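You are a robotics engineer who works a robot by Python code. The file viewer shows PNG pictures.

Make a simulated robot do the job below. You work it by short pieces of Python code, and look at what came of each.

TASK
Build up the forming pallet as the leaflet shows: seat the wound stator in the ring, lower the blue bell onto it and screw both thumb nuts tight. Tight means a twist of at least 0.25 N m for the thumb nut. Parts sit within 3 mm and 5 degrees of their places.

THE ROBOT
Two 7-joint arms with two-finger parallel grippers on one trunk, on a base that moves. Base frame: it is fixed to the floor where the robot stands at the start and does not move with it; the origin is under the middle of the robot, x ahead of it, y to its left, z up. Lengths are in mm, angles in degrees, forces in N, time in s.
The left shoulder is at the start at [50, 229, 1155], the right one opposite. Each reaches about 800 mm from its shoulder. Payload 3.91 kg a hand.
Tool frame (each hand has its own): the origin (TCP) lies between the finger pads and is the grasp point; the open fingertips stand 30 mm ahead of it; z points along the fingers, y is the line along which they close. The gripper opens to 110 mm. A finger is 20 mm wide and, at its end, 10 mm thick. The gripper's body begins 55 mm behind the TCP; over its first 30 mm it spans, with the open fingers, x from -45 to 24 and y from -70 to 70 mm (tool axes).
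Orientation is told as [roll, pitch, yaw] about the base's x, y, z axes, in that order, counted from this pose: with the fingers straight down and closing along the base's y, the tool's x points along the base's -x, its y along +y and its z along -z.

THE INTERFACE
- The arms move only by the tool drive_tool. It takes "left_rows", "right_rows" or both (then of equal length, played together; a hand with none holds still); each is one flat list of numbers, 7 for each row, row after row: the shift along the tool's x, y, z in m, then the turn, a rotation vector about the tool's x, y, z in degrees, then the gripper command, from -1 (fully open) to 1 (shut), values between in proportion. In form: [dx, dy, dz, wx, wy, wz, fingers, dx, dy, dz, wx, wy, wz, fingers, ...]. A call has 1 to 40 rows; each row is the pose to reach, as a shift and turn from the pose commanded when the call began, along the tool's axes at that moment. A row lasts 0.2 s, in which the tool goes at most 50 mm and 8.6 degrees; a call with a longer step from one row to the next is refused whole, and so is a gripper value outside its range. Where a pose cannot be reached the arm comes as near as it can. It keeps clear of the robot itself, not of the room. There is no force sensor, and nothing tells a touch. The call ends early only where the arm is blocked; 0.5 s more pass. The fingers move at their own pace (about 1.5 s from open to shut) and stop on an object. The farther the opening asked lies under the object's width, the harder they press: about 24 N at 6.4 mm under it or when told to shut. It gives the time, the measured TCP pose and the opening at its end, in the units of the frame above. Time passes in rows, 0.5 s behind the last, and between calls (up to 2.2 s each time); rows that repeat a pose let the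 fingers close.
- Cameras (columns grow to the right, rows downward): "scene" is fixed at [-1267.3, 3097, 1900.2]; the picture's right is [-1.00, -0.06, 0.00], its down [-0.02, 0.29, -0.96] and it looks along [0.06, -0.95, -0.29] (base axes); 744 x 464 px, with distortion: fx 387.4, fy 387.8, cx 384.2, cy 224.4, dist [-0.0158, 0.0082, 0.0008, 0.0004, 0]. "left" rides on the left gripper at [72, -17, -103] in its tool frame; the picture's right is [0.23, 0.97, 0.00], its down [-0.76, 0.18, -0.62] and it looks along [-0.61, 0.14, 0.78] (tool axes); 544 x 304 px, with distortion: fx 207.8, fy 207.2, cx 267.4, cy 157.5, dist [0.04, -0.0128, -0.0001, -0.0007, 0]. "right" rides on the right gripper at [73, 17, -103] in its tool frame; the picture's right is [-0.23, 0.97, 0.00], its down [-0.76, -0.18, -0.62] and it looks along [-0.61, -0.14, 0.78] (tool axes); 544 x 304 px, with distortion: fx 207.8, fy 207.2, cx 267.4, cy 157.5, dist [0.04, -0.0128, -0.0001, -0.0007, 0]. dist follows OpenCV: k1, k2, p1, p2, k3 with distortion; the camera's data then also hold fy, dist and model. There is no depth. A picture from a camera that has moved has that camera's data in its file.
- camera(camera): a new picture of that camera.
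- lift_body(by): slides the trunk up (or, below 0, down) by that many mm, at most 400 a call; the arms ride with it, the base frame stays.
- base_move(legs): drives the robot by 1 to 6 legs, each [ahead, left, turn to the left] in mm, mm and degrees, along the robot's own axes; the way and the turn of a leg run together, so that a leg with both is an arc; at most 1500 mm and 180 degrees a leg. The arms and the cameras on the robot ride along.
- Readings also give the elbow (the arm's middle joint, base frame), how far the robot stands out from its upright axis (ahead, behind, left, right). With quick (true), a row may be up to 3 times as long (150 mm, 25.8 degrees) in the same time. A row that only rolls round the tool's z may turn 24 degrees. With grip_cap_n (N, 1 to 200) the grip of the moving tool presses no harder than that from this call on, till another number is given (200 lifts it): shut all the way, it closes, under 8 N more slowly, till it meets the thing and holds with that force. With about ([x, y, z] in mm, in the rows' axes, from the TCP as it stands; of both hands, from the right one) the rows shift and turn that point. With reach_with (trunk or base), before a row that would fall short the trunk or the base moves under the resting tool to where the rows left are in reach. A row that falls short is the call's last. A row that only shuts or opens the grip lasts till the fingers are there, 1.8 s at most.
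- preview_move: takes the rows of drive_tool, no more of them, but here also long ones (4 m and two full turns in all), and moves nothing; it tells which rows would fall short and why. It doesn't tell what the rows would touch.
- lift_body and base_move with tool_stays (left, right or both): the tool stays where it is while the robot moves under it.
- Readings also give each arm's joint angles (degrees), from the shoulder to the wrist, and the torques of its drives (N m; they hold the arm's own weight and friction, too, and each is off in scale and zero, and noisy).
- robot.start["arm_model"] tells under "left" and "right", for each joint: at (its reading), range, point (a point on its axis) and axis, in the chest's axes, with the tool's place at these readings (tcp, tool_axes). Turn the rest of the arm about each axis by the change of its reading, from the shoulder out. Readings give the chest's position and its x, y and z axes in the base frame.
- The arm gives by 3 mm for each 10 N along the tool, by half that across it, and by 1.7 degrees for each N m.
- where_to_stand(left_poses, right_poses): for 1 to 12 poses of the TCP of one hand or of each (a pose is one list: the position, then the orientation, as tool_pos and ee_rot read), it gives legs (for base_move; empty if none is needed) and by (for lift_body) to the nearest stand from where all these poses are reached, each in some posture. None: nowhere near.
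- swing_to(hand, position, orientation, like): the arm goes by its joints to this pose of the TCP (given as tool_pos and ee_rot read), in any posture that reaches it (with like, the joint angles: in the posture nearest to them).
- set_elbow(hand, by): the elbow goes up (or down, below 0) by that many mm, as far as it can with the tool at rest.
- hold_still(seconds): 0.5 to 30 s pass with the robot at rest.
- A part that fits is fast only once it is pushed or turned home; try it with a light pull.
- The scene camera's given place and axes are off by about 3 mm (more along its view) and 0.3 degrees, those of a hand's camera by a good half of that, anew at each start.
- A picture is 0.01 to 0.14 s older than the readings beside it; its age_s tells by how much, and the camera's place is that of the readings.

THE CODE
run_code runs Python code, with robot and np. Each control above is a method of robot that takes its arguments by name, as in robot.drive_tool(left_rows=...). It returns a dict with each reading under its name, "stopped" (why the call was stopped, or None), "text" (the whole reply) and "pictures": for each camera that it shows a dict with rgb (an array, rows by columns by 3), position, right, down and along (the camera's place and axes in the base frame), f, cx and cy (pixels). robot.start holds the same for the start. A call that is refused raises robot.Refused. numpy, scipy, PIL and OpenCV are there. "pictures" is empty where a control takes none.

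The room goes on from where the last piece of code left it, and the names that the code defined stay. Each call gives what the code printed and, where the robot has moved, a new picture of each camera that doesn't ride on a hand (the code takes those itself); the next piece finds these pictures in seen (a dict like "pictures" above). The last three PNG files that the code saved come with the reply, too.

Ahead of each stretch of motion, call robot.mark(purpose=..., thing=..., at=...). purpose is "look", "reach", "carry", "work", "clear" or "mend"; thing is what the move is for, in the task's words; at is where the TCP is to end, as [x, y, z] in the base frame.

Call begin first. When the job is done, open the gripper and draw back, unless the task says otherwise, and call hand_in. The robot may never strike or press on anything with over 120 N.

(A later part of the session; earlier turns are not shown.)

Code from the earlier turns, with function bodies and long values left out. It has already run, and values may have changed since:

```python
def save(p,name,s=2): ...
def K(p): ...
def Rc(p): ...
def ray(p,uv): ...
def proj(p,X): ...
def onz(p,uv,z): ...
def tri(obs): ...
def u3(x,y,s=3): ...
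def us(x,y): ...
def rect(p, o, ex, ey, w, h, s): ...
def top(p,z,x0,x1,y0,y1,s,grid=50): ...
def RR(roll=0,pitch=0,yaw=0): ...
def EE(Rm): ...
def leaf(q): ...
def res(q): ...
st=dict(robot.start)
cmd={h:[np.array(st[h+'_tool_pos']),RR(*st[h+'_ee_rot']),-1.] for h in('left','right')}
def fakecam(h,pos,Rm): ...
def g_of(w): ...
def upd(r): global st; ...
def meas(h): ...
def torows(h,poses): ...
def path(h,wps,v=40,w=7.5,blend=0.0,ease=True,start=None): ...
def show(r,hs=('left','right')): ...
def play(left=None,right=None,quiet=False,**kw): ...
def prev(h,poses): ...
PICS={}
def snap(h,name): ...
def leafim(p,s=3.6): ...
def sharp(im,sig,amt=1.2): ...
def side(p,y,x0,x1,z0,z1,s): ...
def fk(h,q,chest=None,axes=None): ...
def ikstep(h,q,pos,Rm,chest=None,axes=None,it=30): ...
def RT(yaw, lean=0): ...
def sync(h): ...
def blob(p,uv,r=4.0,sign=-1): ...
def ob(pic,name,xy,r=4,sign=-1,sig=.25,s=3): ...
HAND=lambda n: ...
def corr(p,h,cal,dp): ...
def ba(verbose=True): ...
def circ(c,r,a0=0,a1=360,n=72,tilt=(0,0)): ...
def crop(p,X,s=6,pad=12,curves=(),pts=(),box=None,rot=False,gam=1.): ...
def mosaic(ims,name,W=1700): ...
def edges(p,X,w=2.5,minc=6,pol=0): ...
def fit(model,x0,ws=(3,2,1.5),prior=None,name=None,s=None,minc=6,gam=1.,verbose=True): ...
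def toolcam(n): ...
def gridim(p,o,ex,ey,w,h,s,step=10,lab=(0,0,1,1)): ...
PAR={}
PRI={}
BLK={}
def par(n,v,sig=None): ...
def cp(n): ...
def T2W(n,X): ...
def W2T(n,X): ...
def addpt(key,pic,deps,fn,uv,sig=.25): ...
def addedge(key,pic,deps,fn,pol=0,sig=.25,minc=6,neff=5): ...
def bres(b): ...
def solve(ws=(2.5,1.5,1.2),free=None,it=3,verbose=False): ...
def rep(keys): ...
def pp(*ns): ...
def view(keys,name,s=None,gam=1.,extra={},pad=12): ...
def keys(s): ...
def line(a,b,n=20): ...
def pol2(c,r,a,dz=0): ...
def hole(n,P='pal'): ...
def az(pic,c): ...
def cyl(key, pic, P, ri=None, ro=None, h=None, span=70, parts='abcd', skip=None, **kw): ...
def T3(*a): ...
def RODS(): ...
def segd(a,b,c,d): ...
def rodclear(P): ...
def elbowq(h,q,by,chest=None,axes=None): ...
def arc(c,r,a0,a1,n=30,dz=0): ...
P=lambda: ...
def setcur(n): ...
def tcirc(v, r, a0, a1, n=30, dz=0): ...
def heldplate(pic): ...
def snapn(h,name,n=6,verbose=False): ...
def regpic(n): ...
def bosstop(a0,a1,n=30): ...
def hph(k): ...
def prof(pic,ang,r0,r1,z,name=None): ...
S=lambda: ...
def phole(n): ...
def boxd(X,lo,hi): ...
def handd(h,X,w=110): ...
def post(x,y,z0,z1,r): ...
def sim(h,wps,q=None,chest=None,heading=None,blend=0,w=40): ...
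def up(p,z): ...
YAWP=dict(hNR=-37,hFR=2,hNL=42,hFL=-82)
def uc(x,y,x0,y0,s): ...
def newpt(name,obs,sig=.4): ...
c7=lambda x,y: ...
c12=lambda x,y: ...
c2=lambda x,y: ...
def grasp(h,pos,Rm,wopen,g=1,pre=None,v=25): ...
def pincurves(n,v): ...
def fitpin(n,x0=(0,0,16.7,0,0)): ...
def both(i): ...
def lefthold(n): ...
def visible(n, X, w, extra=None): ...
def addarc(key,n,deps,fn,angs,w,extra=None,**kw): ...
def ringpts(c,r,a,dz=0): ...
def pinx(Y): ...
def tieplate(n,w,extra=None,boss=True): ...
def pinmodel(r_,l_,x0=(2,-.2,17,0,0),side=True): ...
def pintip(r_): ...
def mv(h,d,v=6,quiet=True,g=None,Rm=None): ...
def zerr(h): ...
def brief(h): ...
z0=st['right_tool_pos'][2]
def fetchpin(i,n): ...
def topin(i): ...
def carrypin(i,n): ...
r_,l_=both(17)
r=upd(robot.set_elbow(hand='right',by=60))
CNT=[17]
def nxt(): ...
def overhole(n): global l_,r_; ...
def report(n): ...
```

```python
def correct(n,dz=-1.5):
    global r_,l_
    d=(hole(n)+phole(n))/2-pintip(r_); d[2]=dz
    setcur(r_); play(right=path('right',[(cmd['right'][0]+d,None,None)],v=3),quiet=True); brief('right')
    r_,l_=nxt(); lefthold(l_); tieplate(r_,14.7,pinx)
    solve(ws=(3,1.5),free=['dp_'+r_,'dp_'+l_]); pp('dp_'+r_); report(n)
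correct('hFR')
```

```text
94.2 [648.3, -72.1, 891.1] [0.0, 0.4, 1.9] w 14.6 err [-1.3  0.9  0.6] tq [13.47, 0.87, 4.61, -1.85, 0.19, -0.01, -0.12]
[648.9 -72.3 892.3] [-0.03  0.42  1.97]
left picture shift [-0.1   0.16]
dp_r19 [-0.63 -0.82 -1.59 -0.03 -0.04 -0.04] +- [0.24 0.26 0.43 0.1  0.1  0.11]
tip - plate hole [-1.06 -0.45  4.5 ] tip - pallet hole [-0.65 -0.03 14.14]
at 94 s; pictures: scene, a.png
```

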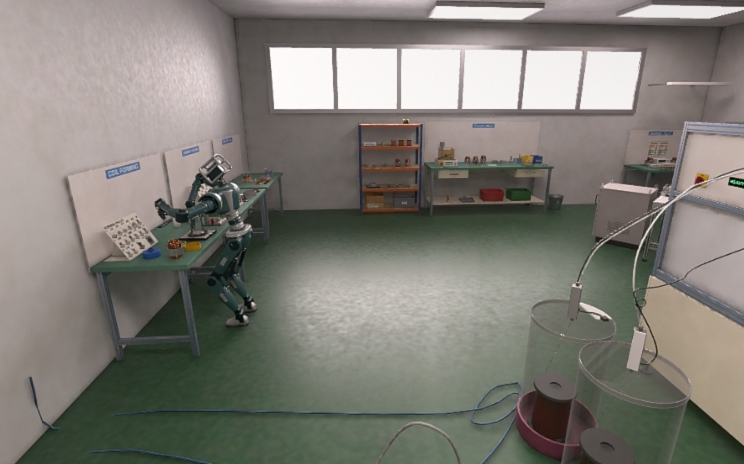

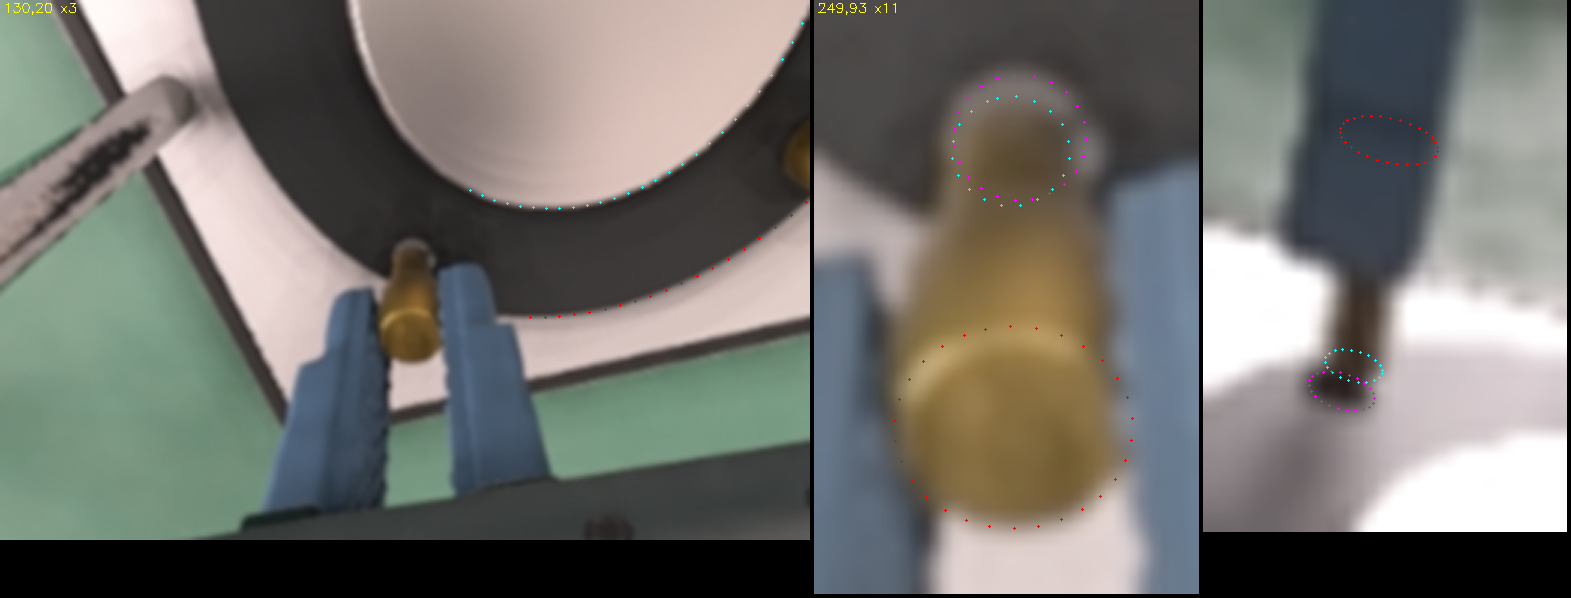

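```python
def insertpin(i,n,pull=5):
    robot.mark(purpose='work',thing='brass pin %d'%i,at=list(up(hole(n),866).round()))
    d=(hole(n)+phole(n))/2-pintip(r_); gap=-(S()[2]-pintip(r_)[2]); setcur(r_); c=cmd['right'][0]+[d[0],d[1],0]
    zc=c[2]-gap  # TCP height at which the tip meets the plate
    play(right=path('right',[(up(c,c[2]-gap*.3),None,None)],v=3,ease=False)+path('right',[(up(c,zc-5),None,None)],v=3.5,ease=False,start=[up(c,c[2]-gap*.3),cmd['right'][1],1.]),quiet=True); brief('right')
    if zerr('right')>3.2: print('blocked at the plate'); return False
    mv('right',[0,0,-8],v=4); brief('right')
    if zerr('right')>3.2: print('blocked at the pallet'); return False
    mv('right',[0,0,-13],v=4); brief('right')
    z0=st['right_tool_pos'][2]
    if z0>870: print('not home'); return False
    mv('right',[0,0,z0+pull-cmd['right'][0][2]],v=4); brief('right'); return True
ok=insertpin(2,'hFR')
r_,l_=nxt()
mosaic([crop(cp(r_),None,10,box=(235,75,305,155),gam=.7),crop(cp(l_),None,14,box=(215,55,260,110),rot=True)],'a.png',1800)
```

```text
95.3 [650.2, -71.3, 883.1] [-0.4, 0.5, 2.0] w 14.6 err [0.5 1.7 0.6] tq [14.29, 0.51, 5.69, -1.91, -0.12, -0.56, -0.05]
96.2 [650.8, -72.6, 876.8] [-0.2, 0.3, 2.0] w 14.6 err [1.1 0.4 2.3] tq [13.5, -0.35, 5.34, -1.91, 0.09, -0.63, -0.12]
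97.4 [649.4, -72.7, 866.2] [-0.1, 0.5, 2.0] w 14.6 err [-0.3  0.3  4.7] tq [11.37, -0.7, 4.42, -2.71, -0.42, -0.81, -0.06]
98.5 [650.8, -72.9, 871.3] [0.0, 0.4, 2.0] w 14.6 err [1.1 0.1 0.1] tq [15.24, 0.81, 5.15, -1.01, 0.08, -0.05, -0.11]
[650.4 -72.8 871.1] [-0.02  0.45  2.02]
at 99 s; pictures: scene, a.png
```

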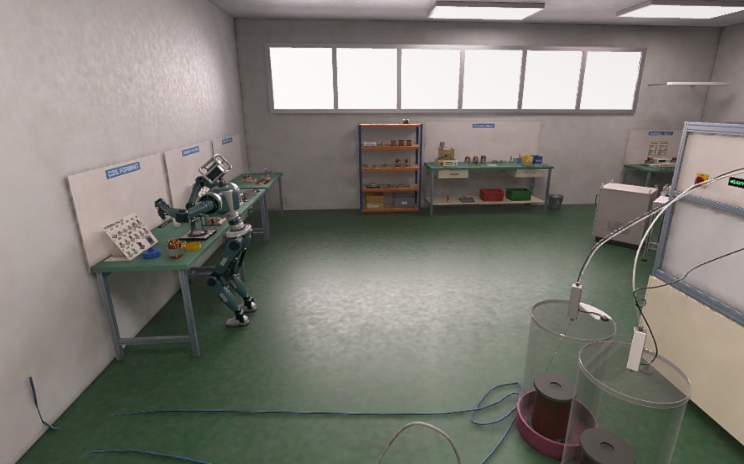

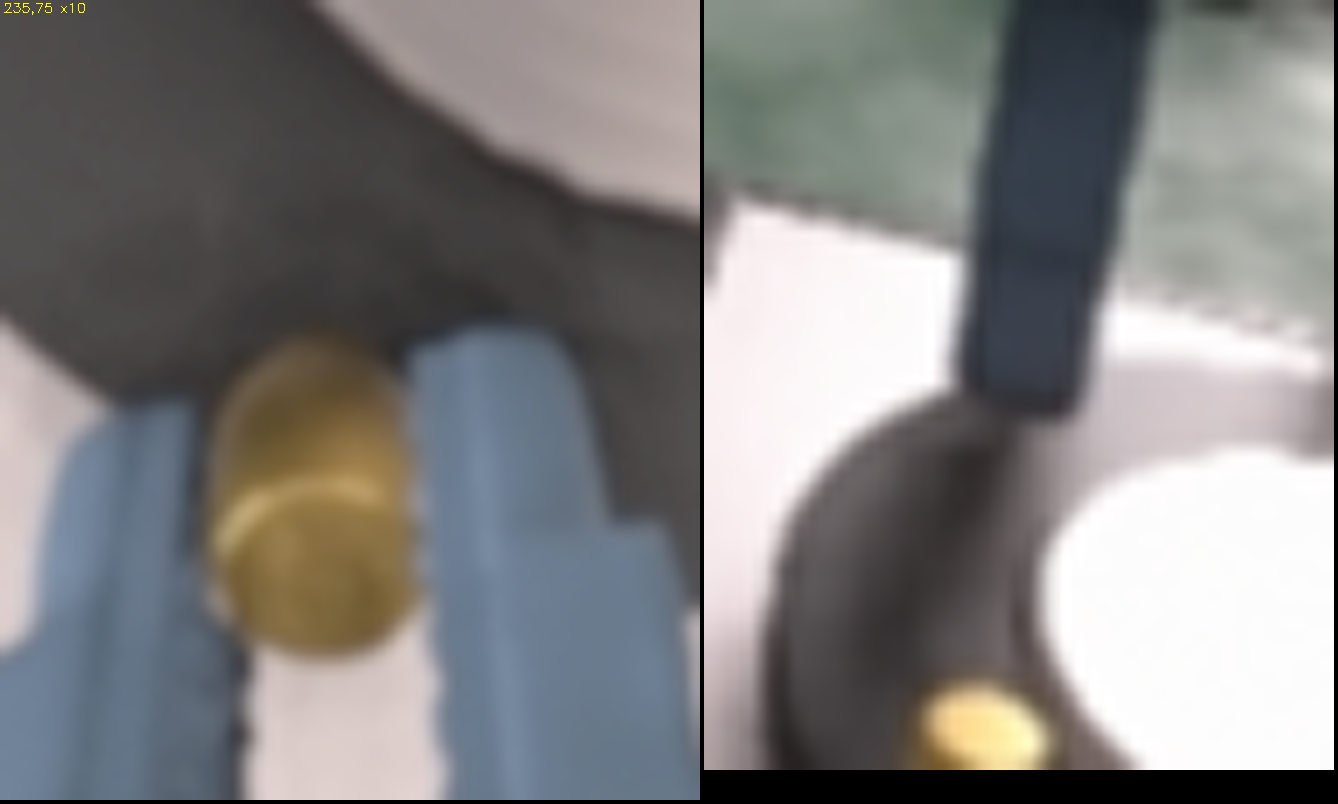

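```python
c=cmd['right'][0].copy()
play(right=path('right',[(up(c,879),None,None)],v=5,ease=False)+path('right',[(up(c,856),None,None)],v=3.5,start=[up(c,879),cmd['right'][1],1.]),quiet=True); brief('right')
z0=st['right_tool_pos'][2]
mv('right',[0,0,z0+4.5-cmd['right'][0][2]],v=4); brief('right')
r_,l_=nxt()
mosaic([crop(cp(r_),None,10,box=(235,75,305,155),gam=.7),crop(cp(l_),None,14,box=(215,55,260,110),rot=True)],'a.png',1800)
```

```text
100.8 [649.2, -72.1, 865.1] [-0.2, 0.4, 2.0] w 14.8 err [-0.5  0.9  9.1] tq [8.56, -1.32, 2.76, -2.6, -0.54, -1.18, -0.11]
102.1 [650.0, -73.1, 870.0] [0.0, 0.4, 2.0] w 14.6 err [ 0.3 -0.1  0.4] tq [15.17, 0.78, 5.05, -1.18, -0.03, -0.11, -0.09]
[650.2 -73.3 869.5] [-0.03  0.48  2.04]
at 102 s; pictures: scene, a.png
```

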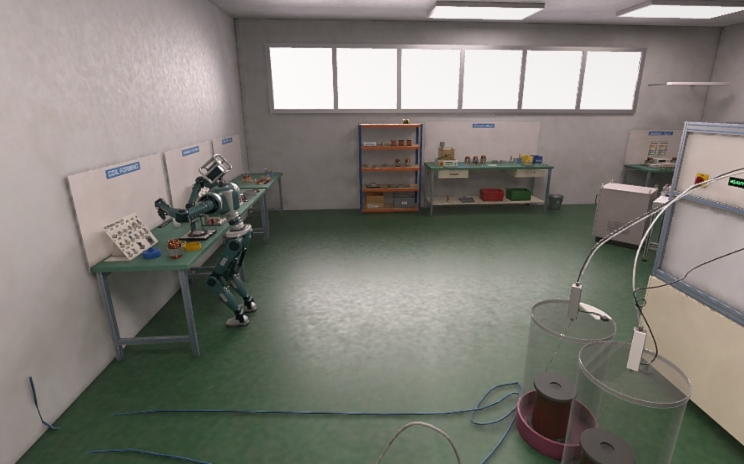

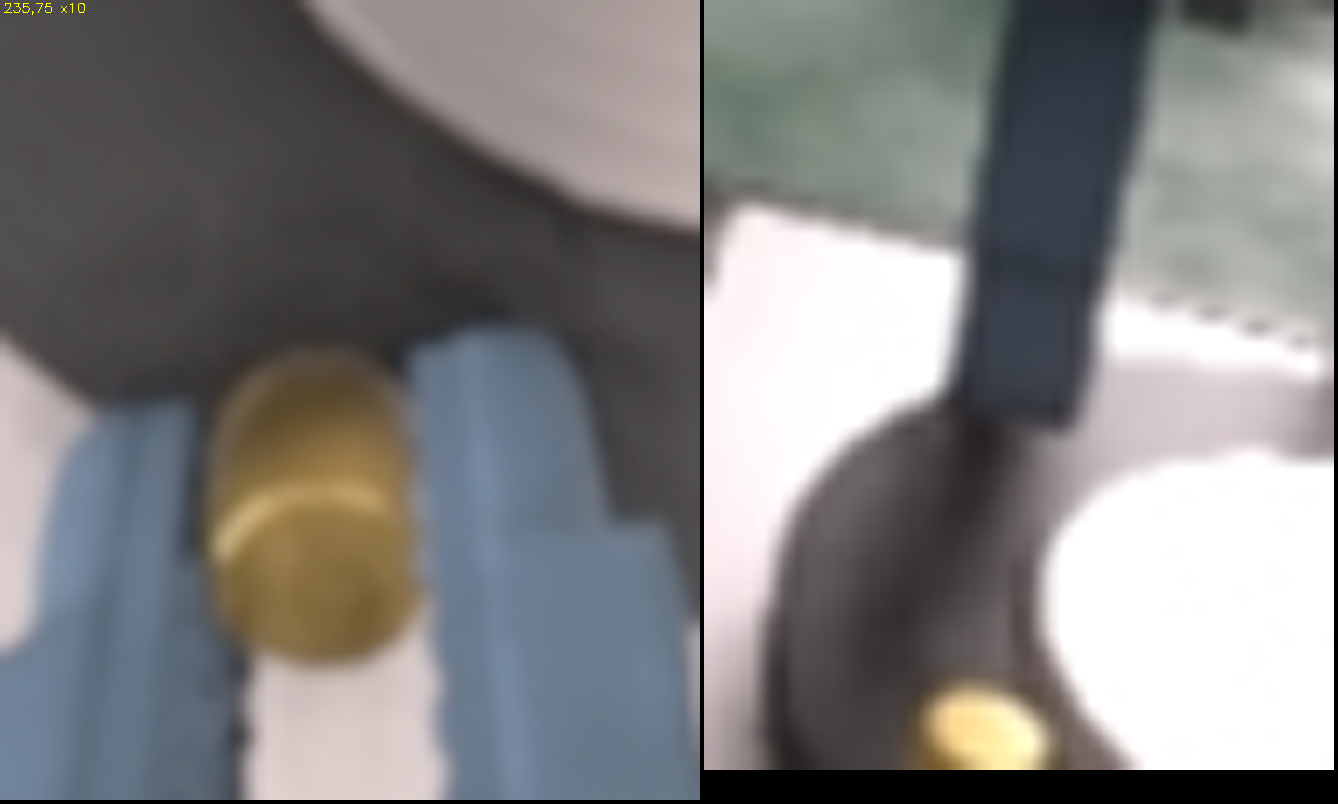

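```python
c=cmd['right'][0].copy()
play(right=path('right',[(up(c,863.5),None,None)],v=3.5),quiet=True); brief('right')
def fetchpin(i):
    c=cmd['right'][0].copy(); Rk=cmd['right'][1]
    robot.mark(purpose='clear',thing='brass pin %d'%(i-1),at=list(up(c,1125).round()))
    play(right=[(c,Rk,g_of(27))]+path('right',[(up(c,900),Rk,g_of(30))],v=30,start=[c,Rk,g_of(27)]),quiet=True); brief('right'); sync('right')
    cmd['right'][1]=cmd['right'][1]
def topin(i):
    p=PAR['pin%d'%i]; c=cmd['right'][0].copy(); y0=EE(cmd['right'][1])[2]
    robot.mark(purpose='reach',thing='brass pin %d'%i,at=list(up(p,866).round()))
    W=[(up(c,1125),RT(y0),None),([625,-250,1125],RT((y0-22)/2),None),(up(p,1010),RT(-22),None),(up(p,887),RT(-22),None)]
    play(right=path('right',W,v=48,blend=45),quiet=True); brief('right'); sync('right')
    play(right=grasp('right',up(p,866.5),RT(-22),30,v=12),quiet=True); brief('right')
fetchpin(3); r_,l_=nxt()
topin(3); carrypin(3,'hNR')
mosaic([crop(cp(r_),None,4,box=(130,20,400,200)),crop(cp(l_),None,8,box=(150,5,265,105),rot=True)],'a.png',2000)
```

```text
103.0 [650.1, -73.2, 864.3] [0.0, 0.3, 2.0] w 14.6 err [ 0.4 -0.2  0.8] tq [14.08, -0.13, 4.69, -1.18, 0.03, -0.14, -0.07]
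104.5 [650.0, -72.6, 901.4] [0.0, 0.4, 1.9] w 29.7 err [0.3 0.4 1.4] tq [13.92, 0.52, 4.86, -1.78, 0.11, -0.06, -0.11]
[650.8 -72.7 901.7] [-0.01  0.39  1.95]
108.6 [581.0, -477.6, 886.5] [-0.1, -0.5, -21.8] w 29.7 err [ 1.  -0.7 -0.5] tq [1.07, -2.23, 5.17, 1.35, 0.0, -0.14, -0.06]
110.2 [581.6, -476.8, 866.4] [0.2, 0.2, -21.7] w 14.6 err [ 1.6  0.1 -0.1] tq [1.75, -2.65, 5.26, 1.18, 0.09, -0.08, -0.09]
t 113.9 stopped None
right [541.1, -83.4, 1125.1] [0.2, 0.2, -37.0] w 14.6 err [-1.5 -0.5  0.1] q [122.7, 30.2, -83.0, 129.1, -53.3, 89.4, -37.3] tq [10.97, -0.25, 4.06, -5.03, 0.01, -0.08, -0.06] elbow [605.8, -375.7, 1301.8]
[543. -83. 862.] [  0.   0. -37.] q [  95.   22. -118.  135. -106.   69.  -23.] err 0 elbow [ 666. -332. 1167.] hand {'rodR': 17} arm {'rodR': -6}
at 114 s; pictures: scene, a.png
```

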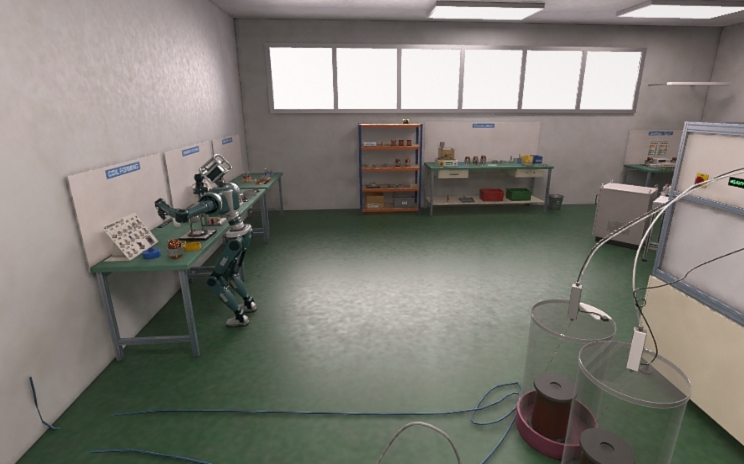

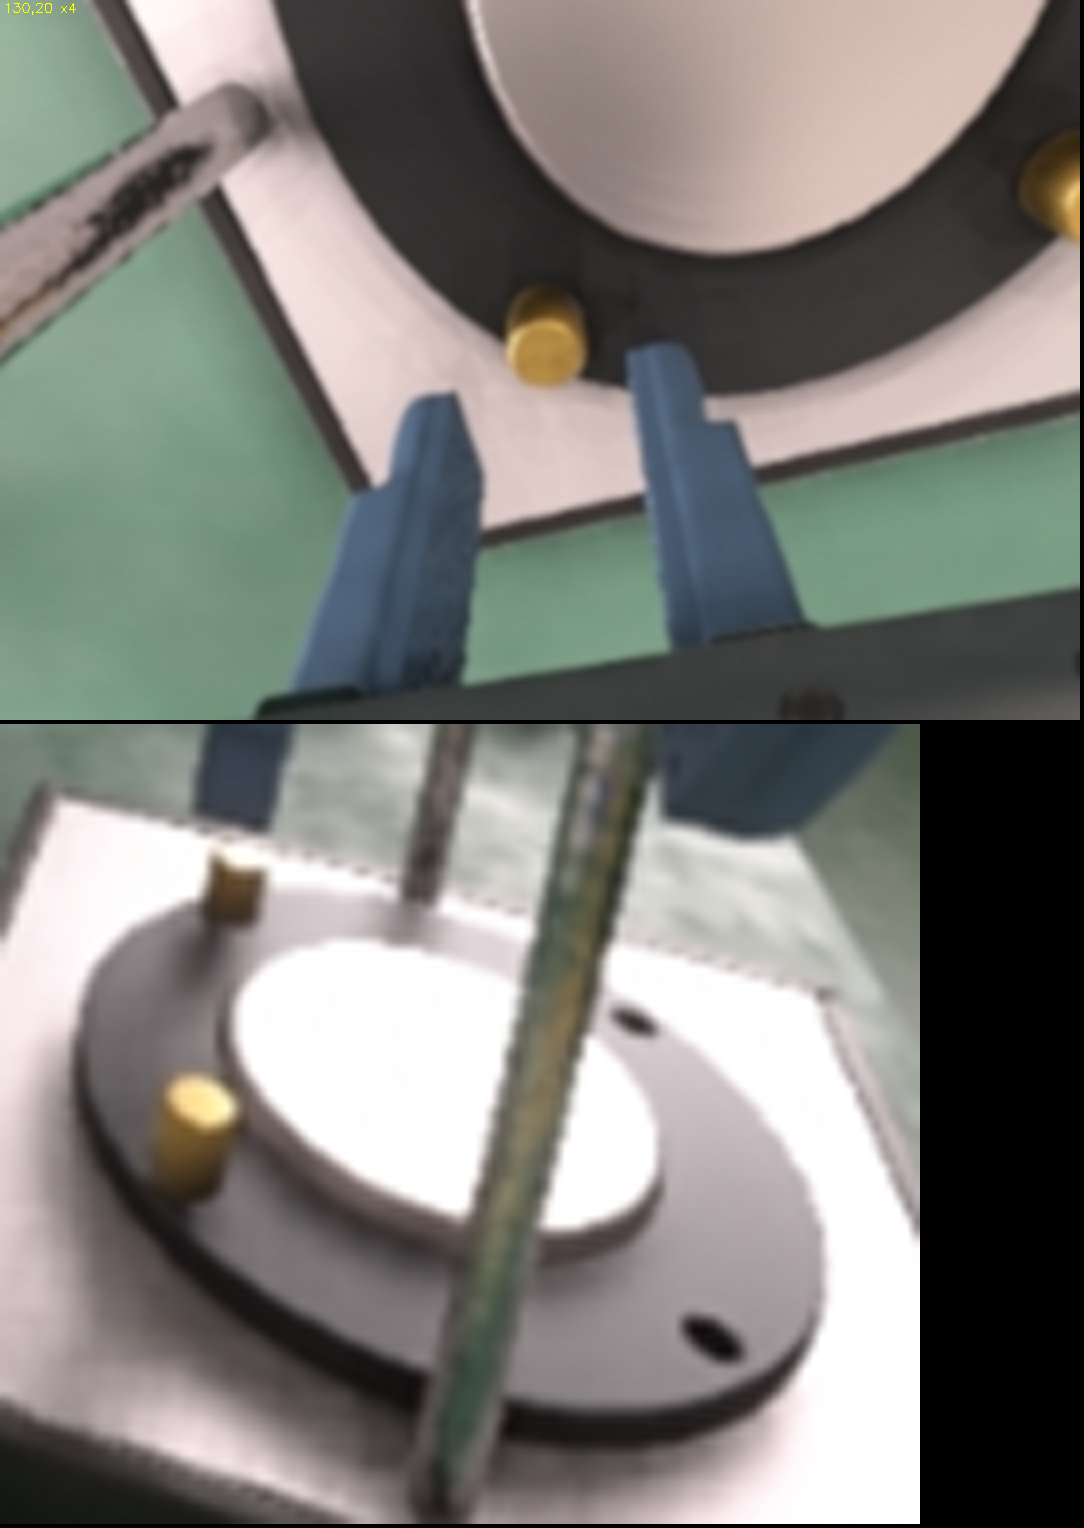

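```python
sim('right',[80,(up(hole('hNR'),862),RT(-37))],w=20)
r=upd(robot.set_elbow(hand='right',by=80)); show(r,['right'])
sim('right',[(up(hole('hNR'),862),RT(-37))],w=20)
prev('right',path('right',[(up(hole('hNR'),862),RT(-37),None)]))
def overhole(n):
    global r_,l_
    Rk=RT(YAWP[n]); off=Rk@np.array([1.5,-.2,0]); Hm=(hole(n)+phole(n))/2
    CNT[0]+=1; t='r%d'%CNT[0]; snapn('right',t,2); setcur(t)
    play(right=path('right',[(up(Hm-off,897),Rk,None)],v=42),quiet=True); show(st,['right'])
    r_,l_=nxt(); lefthold(l_); tieplate(r_,14.7,pinx)
    solve(ws=(3.5,2,1.5),free=['dp_'+r_,'dp_'+l_])
    pinmodel(r_,l_,(1.2,-.3,17.6,0,0),side=False)
    solve(ws=(3,2,1.2),free=['hpin']); pp('hpin','dp_'+r_); rep(keys('_'+r_))
    report(n)
overhole('hNR')
```

```text
elbow 80 [ 147.   29. -106.  129.  -41.   73.  -52.]
[543. -83. 862.] [  0.   0. -37.] q [ 121.    1. -139.  135.  -99.   35.  -14.] err 0 elbow [ 635. -227. 1299.] hand {'rodR': 17} arm {'rodR': 14}
t 115.0 stopped None
right [540.7, -83.6, 1125.2] [0.2, 0.1, -37.0] w 14.6 err [-1.9 -0.7  0.2] q [146.3, 28.8, -105.5, 129.3, -41.9, 73.6, -51.6] tq [7.61, 0.03, 3.4, -5.42, 0.06, -0.14, -0.1] elbow [534.0, -376.3, 1383.6]
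[543. -83. 862.] [  0.   0. -37.] q [ 120.    2. -139.  135.  -99.   36.  -14.] err 0 elbow [ 637. -230. 1296.] hand {'rodR': 17} arm {'rodR': 13}
every row is in reach
t 116.8 stopped None
right [546.6, -83.3, 895.8] [-0.1, 0.2, -36.6] w 14.6 err [ 2.4  0.1 -1.2] q [125.5, 6.0, -134.5, 136.8, -88.7, 38.4, -22.9] tq [11.91, 1.75, 3.24, -0.6, 0.08, -0.1, -0.08] elbow [624.2, -254.0, 1317.9]
[546.1 -83.4 896.9] [ -0.14   0.29 -36.61]
left picture shift [-0.08  0.15]
hpin [ 2.5  -0.28 17.51 -0.1   0.71] +- [0.59 0.17 0.83 0.25 0.54]
dp_r24 [ 0.66 -0.04 -0.72 -0.06 -0.1   0.  ] +- [0.35 0.2  0.32 0.09 0.1  0.11]
ps_o1_r24 n4 -0.18/0.18; ps_o2_r24 n31 0.00/0.12; boss_1_r24 n51 0.00/0.01; hpin_top_r24 n27 -0.07/0.12; hpin_tip_r24 n20 -0.01/0.30; hpin_sh-1_r24 n8 -0.40/0.40; hpin_sh1_r24 n5 0.60/0.60
tip - plate hole [0.22 0.64 9.93] tip - pallet hole [ 0.75  1.06 19.57]
at 117 s; pictures: scene, a.png
```

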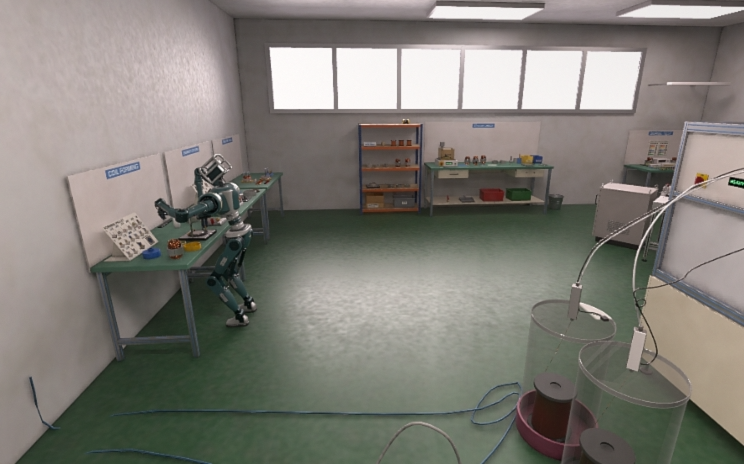

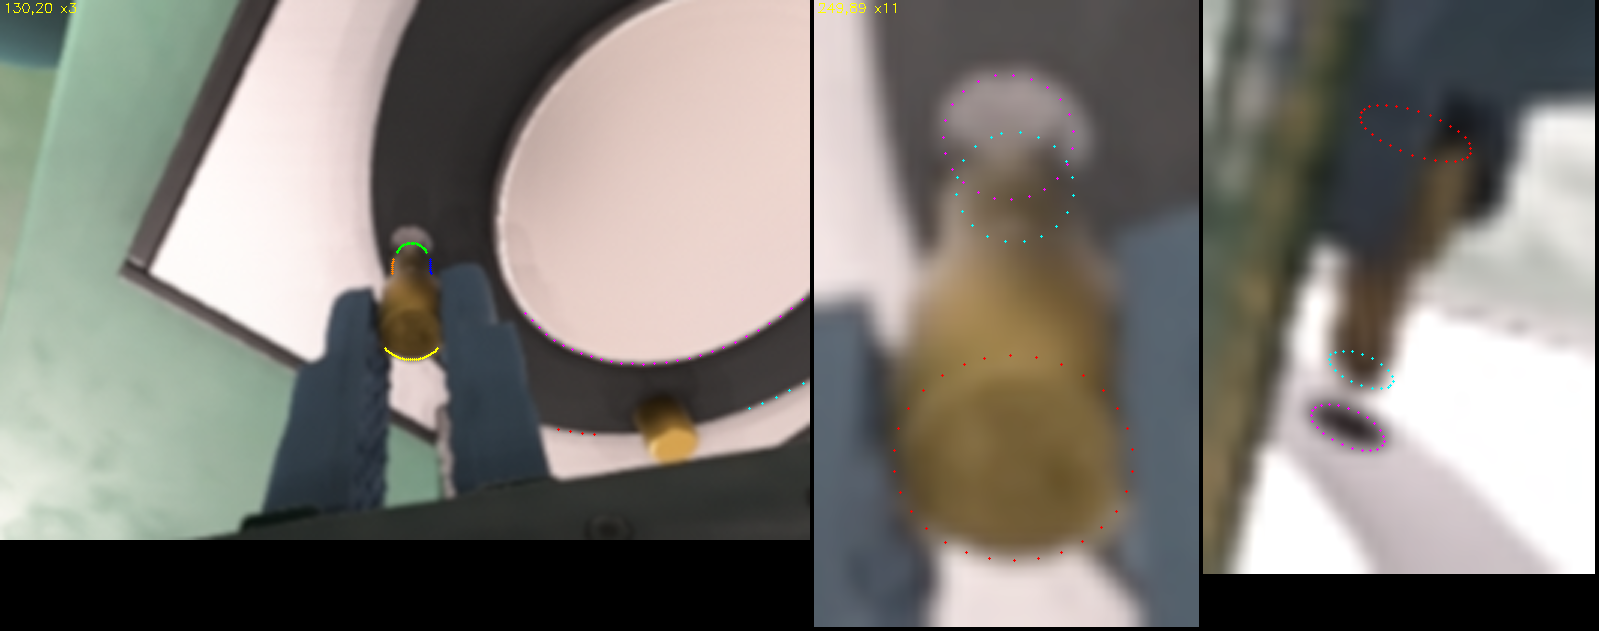

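```python
def insertpin(i,n,k=1.):
    robot.mark(purpose='work',thing='brass pin %d'%i,at=list(up(hole(n),866).round()))
    d=k*((hole(n)+phole(n))/2-pintip(r_)); gap=-(S()[2]-pintip(r_)[2]); setcur(r_); c=cmd['right'][0]+[d[0],d[1],0]
    zc=c[2]-gap
    play(right=path('right',[(up(c,c[2]-gap*.4),None,None)],v=3,ease=False)+path('right',[(up(c,zc-5),None,None)],v=3.5,ease=False,start=[up(c,c[2]-gap*.4),cmd['right'][1],1.]),quiet=True); brief('right')
    if zerr('right')>3.4: print('blocked at the plate'); return False
    mv('right',[0,0,-8],v=4); brief('right')
    if zerr('right')>3.4: print('blocked at the pallet'); return False
    mv('right',[0,0,861.5-cmd['right'][0][2]],v=4); brief('right')
    return st['right_tool_pos'][2]<869
ok=insertpin(3,'hNR',.6); print(ok)
if ok:
    fetchpin(4); r_,l_=nxt()
    topin(4); carrypin(4,'hNL')
else: r_,l_=nxt()
mosaic([crop(cp(r_),None,4,box=(130,20,400,200)),crop(cp(l_),None,8,box=(150,5,265,105),rot=True)],'a.png',2000)
```

```text
118.3 [544.3, -83.8, 883.7] [-0.1, 0.2, -36.6] w 14.6 err [-1.6  0.2  1.3] tq [11.29, 1.17, 2.93, -0.58, 0.04, -0.12, -0.09]
119.1 [544.9, -84.9, 875.6] [0.1, 0.3, -36.5] w 14.6 err [-1.  -0.9  1.2] tq [11.37, 1.33, 2.03, -0.97, 0.02, 0.25, -0.09]
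120.3 [545.4, -83.7, 865.9] [0.0, 0.2, -36.6] w 14.6 err [-0.5  0.3  4.4] tq [7.81, -0.08, 1.07, -1.21, -0.2, 0.01, -0.07]
True
121.8 [546.4, -81.9, 900.8] [-0.1, 0.1, -36.7] w 29.5 err [0.5 2.1 0.8] tq [10.61, 0.67, 3.02, -1.09, 0.03, -0.13, -0.1]
[546.3 -82.9 901.4] [-3.000e-02  1.400e-01 -3.664e+01]
126.1 [582.8, -529.8, 886.4] [0.2, 0.0, -22.4] w 29.5 err [-3.6 -3.5 -0.6] tq [0.85, -1.68, 5.48, 0.68, 0.0, -0.13, -0.08]
128.1 [587.7, -526.0, 867.1] [0.0, 0.1, -21.9] w 14.5 err [1.3 0.3 0.6] tq [1.8, -1.95, 5.6, 0.75, 0.08, -0.08, -0.09]
t 132.1 stopped None
right [532.4, 23.9, 1122.2] [0.1, 0.3, 42.4] w 14.5 err [-1.4  2.7 -2.8] q [116.5, 7.5, -79.1, 113.7, -59.9, 91.6, -108.2] tq [10.99, 2.12, 5.42, -3.54, 0.02, -0.15, -0.12] elbow [643.6, -256.3, 1295.4]
[534.  21. 862.] [ 0.  0. 42.] q [  94.    2. -113.  119.  -98.   69.  -98.] err 0 elbow [ 671. -222. 1164.] hand {'rodL': 17} arm {'rodL': 23, 'rodR': 16}
at 132 s; pictures: scene, a.png
```

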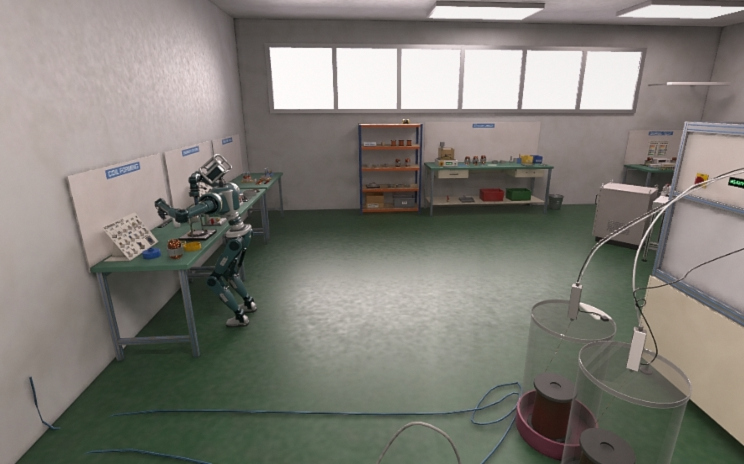

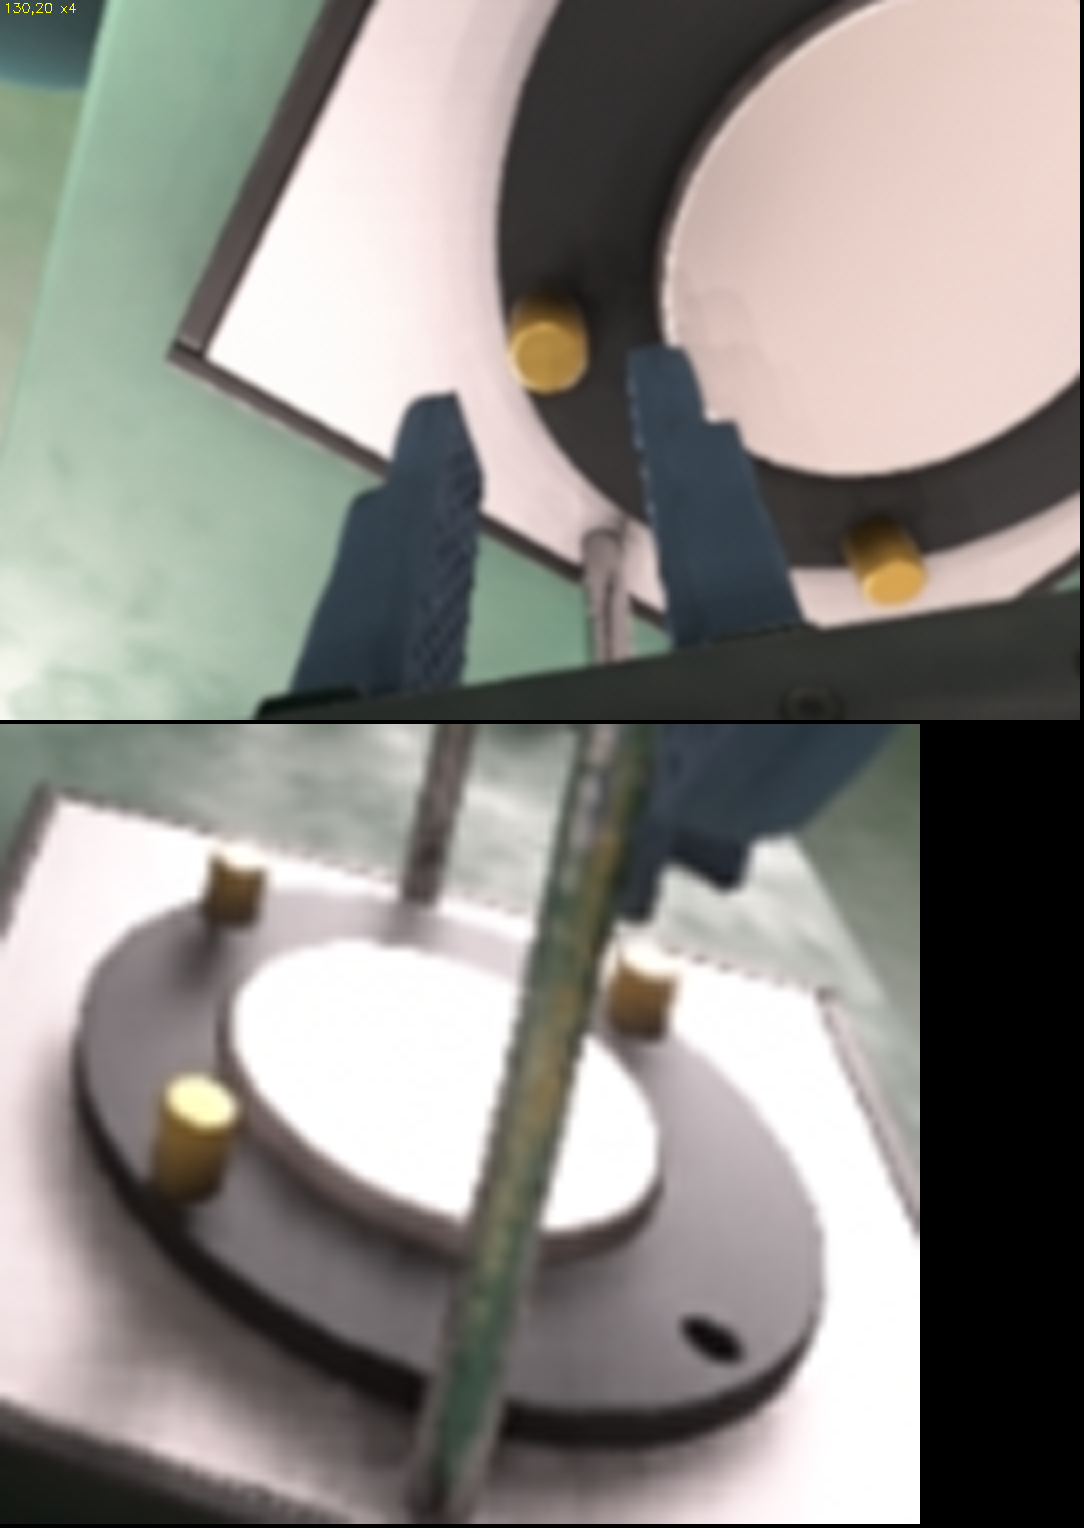

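```python
r=upd(robot.set_elbow(hand='right',by=40)); show(r,['right'])
sim('right',[(up(hole('hNL'),862),RT(42))],w=20)
prev('right',path('right',[(up(hole('hNL'),862),RT(42),None)]))
overhole('hNL')
```

```text
t 132.9 stopped None
right [532.7, 23.7, 1121.9] [0.1, 0.2, 42.4] w 14.5 err [-1.1  2.5 -3.1] q [124.6, 8.7, -85.9, 113.8, -54.7, 84.6, -112.7] tq [10.29, 2.57, 5.09, -4.93, 0.11, 0.0, -0.11] elbow [618.0, -262.7, 1329.7]
[534.  21. 862.] [ 0.  0. 42.] q [ 103.   -3. -119.  119.  -93.   58.  -97.] err 0 elbow [ 662. -200. 1211.] hand {'rodL': 17} arm {'rodL': 23, 'rodR': 41}
every row is in reach
t 134.7 stopped None
right [533.7, 22.3, 898.5] [-0.2, -0.1, 41.9] w 14.5 err [-1.3 -0.2  1.5] q [107.2, -1.2, -114.3, 121.1, -87.0, 60.6, -99.0] tq [11.88, 1.04, 4.92, -0.7, 0.03, -0.11, -0.06] elbow [659.6, -209.7, 1238.6]
[535.1  21.7 898.4] [-2.500e-01  2.000e-02  4.186e+01]
left picture shift [-0.09 -0.  ]
hpin [ 1.45 -0.4  17.14  0.07  1.82] +- [0.59 0.17 0.81 0.24 0.52]
dp_r27 [-1.55 -0.12  0.79  0.07 -0.04  0.01] +- [0.22 0.22 0.26 0.1  0.1  0.11]
ps_o1_r27 n40 0.00/0.12; ps_o2_r27 n5 -0.27/0.27; ps_n1_r27 n28 0.08/0.20; boss_1_r27 n38 0.01/0.12; hpin_top_r27 n28 -0.07/0.19; hpin_tip_r27 n17 -0.03/0.16; hpin_sh-1_r27 n8 -0.09/0.09; hpin_sh1_r27 n6 0.62/0.62
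tip - plate hole [-0.87 -2.78 11.98] tip - pallet hole [-0.34 -2.49 21.63]
at 135 s; pictures: scene, a.png
```

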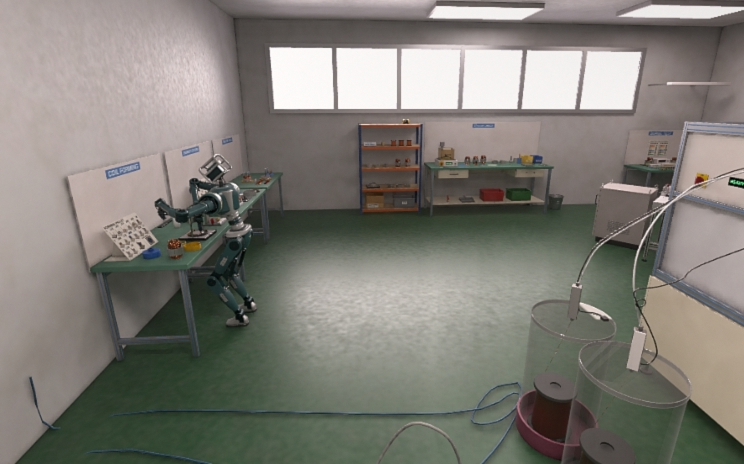

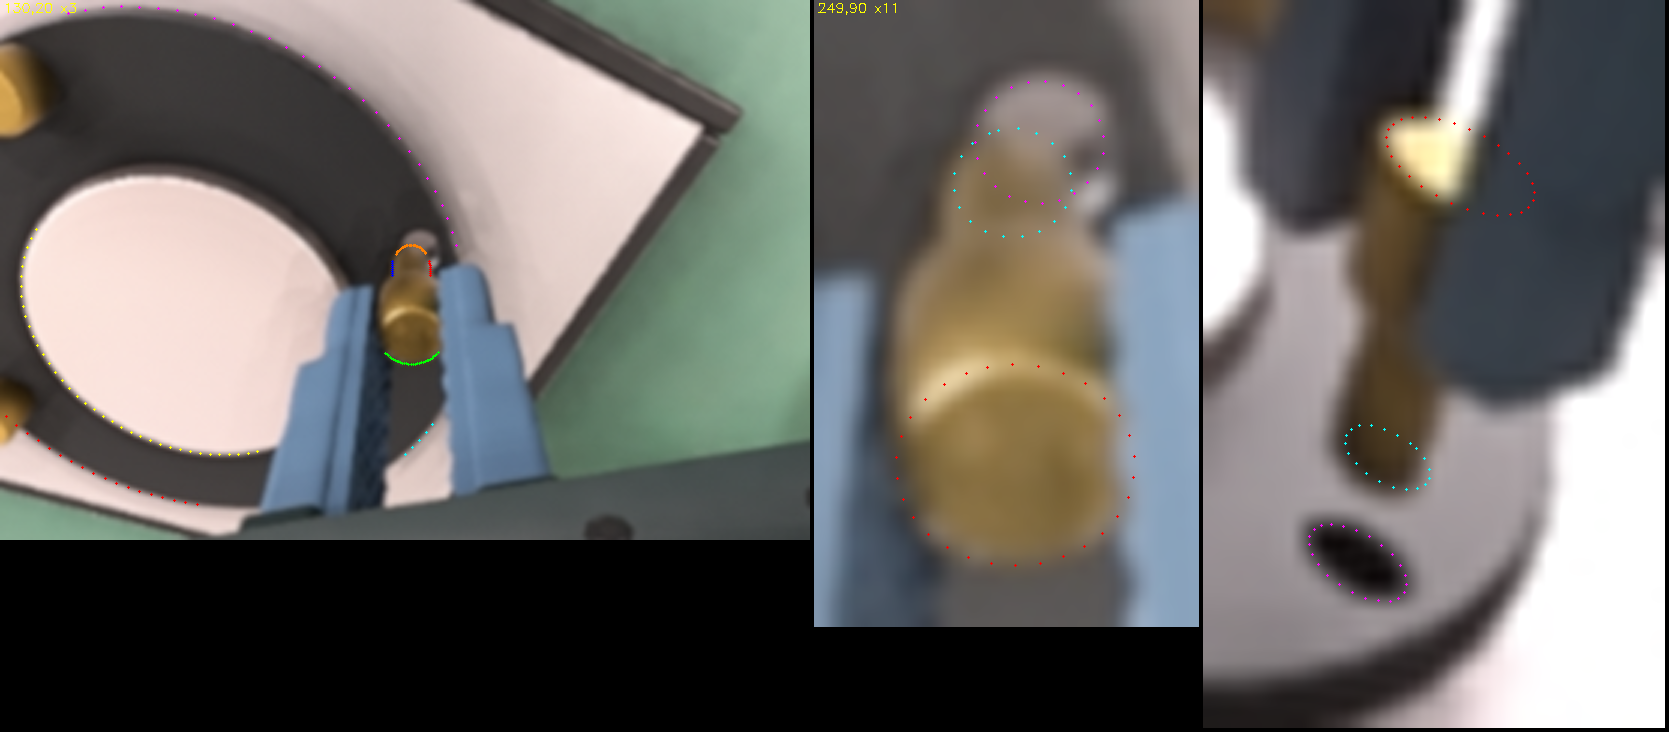

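```python
PAR['hpin'][4]-=.8
ok=insertpin(4,'hNL',1.); print(ok)
if ok: fetchpin(5)
r_,l_=nxt()
mosaic([crop(cp(r_),None,4,box=(100,0,400,200)),crop(cp(l_),None,8,box=(150,5,265,105),rot=True)],'a.png',2000)
```

```text
136.2 [534.4, 23.1, 881.1] [-0.2, -0.1, 41.9] w 14.5 err [-0.8 -0.2 -0.9] tq [11.96, 1.05, 4.92, -0.91, 0.03, -0.11, -0.08]
137.1 [535.3, 26.1, 874.4] [-0.1, 0.2, 41.9] w 14.5 err [0.1 2.8 0.4] tq [12.71, 1.43, 4.72, -2.32, -0.44, 0.05, -0.11]
138.3 [535.0, 24.0, 867.3] [-0.2, 0.0, 41.8] w 14.5 err [-0.2  0.7  5.8] tq [8.71, -0.28, 1.35, -1.23, -0.46, -0.43, -0.07]
True
139.8 [536.8, 22.7, 901.3] [0.0, -0.3, 41.9] w 30.0 err [ 1.6 -0.6  1.3] tq [12.5, 1.66, 5.2, -1.28, 0.17, -0.01, -0.13]
[537.5  23.6 900.6] [-0.05 -0.32 41.93]
at 140 s; pictures: scene, a.png
```

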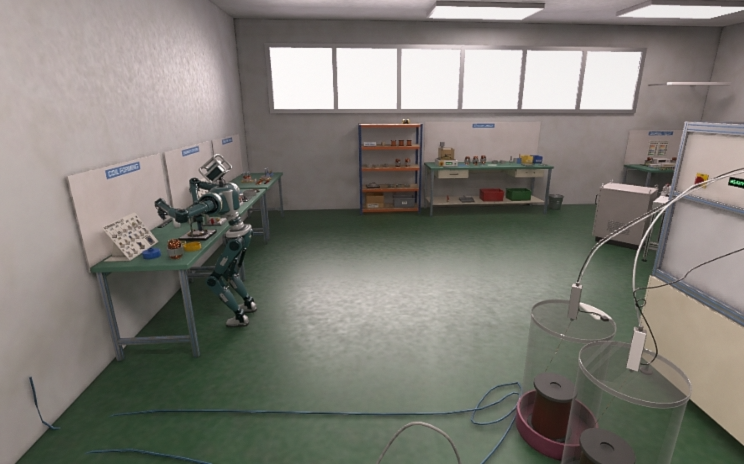

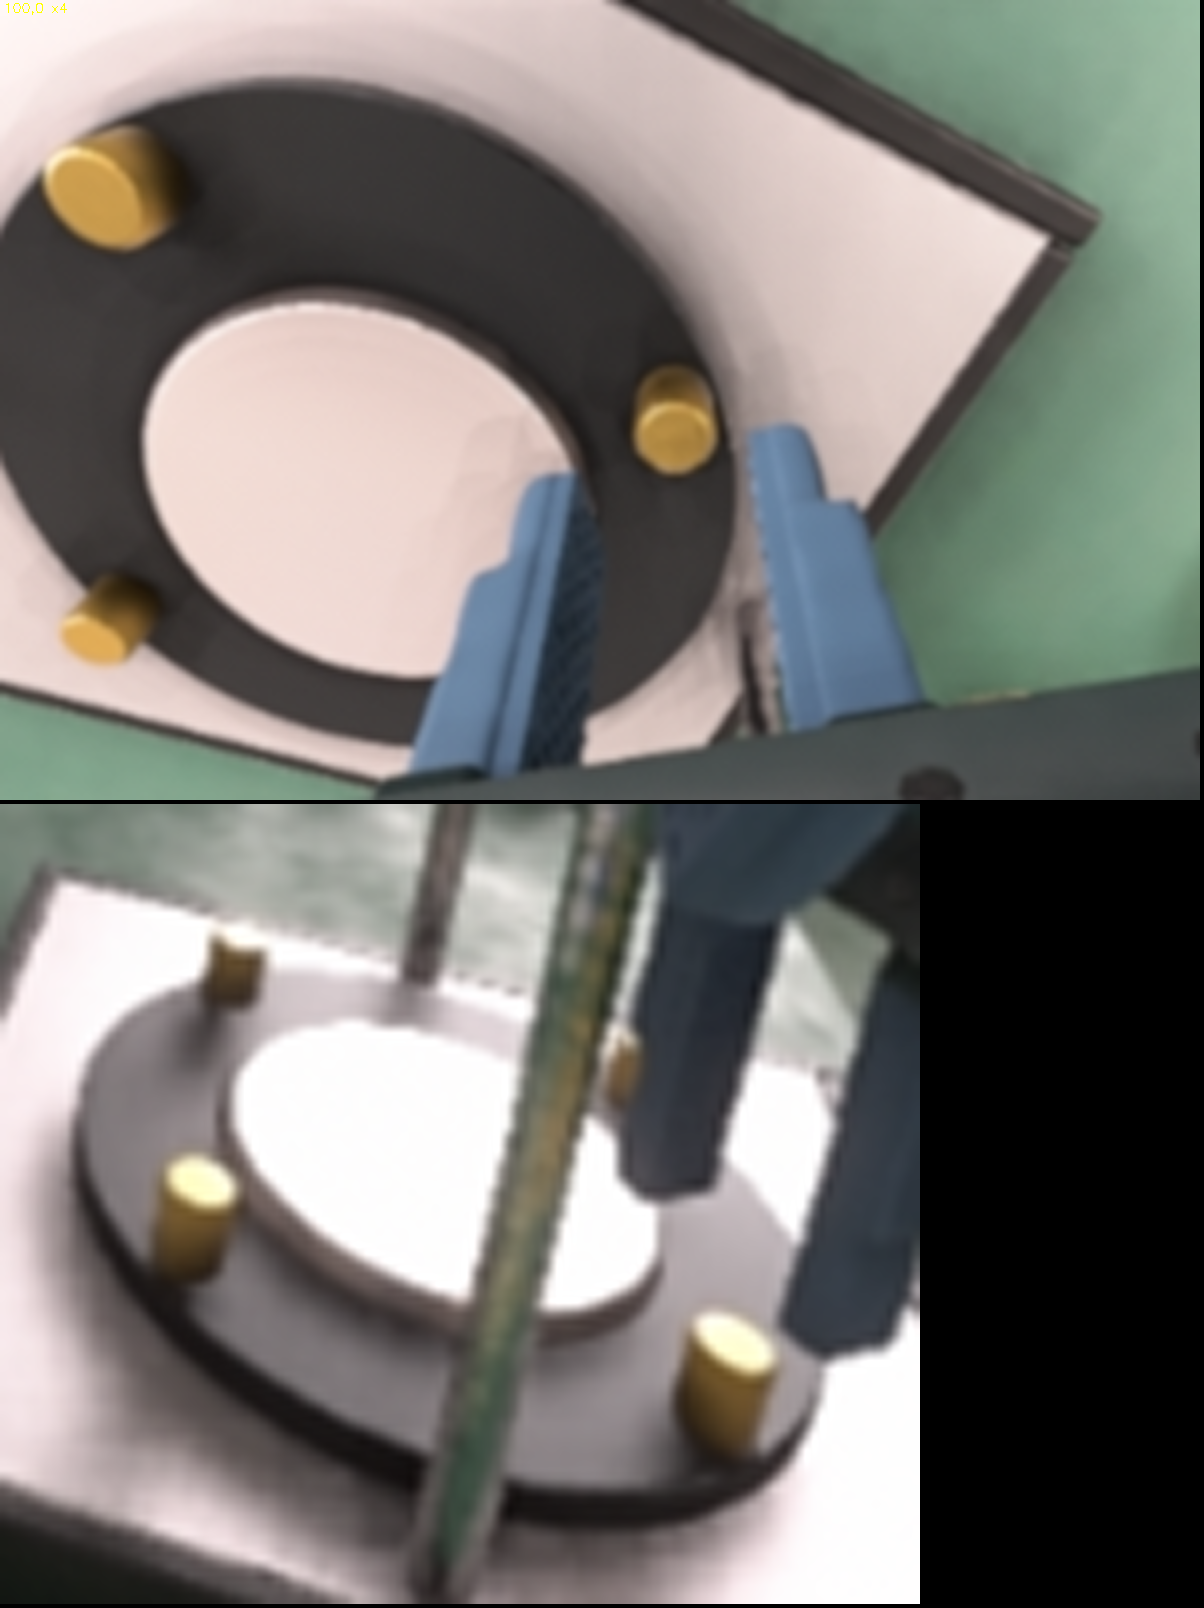

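```python
c=cmd['right'][0].copy(); SR=np.array([898.4,-478.5,848])
W=[(up(c,1125),RT(42),None),([640,-200,1125],RT(0),g_of(50)),([860,-450,1040],RT(-42),g_of(64)),(up(SR,935),RT(-45),g_of(64))]
sim('right',W+[(up(SR,850),RT(-45))],blend=50); prev('right',path('right',W+[(up(SR,850),None,None)],v=48,blend=50))
robot.mark(purpose='reach',thing='steel ring',at=[898,-478,852])
play(right=path('right',W,v=48,blend=50))
CNT[0]+=1; r_='r%d'%CNT[0]; snapn('right',r_); save(PICS[r_],'a.png',3); print(r_)
```

```text
[ 898. -478.  850.] [  0.   0. -45.] q [  86.   45. -112.   39.  -72.   72. -138.] err 0 elbow [ 612. -445. 1127.] hand {'rodL': 14, 'rodR': 40} arm {'rodL': 41}
every row is in reach
t 144.6 stopped None
right [895.4, -476.4, 934.2] [0.0, 0.1, -45.0] w 63.2 err [-3.   2.1 -0.8] q [96.5, 49.0, -112.2, 46.7, -74.9, 80.6, -134.2] tq [17.65, -0.53, 3.98, -1.96, 0.0, -0.15, -0.06] elbow [602.2, -461.1, 1169.4]
r29
at 145 s; pictures: scene, a.png
```

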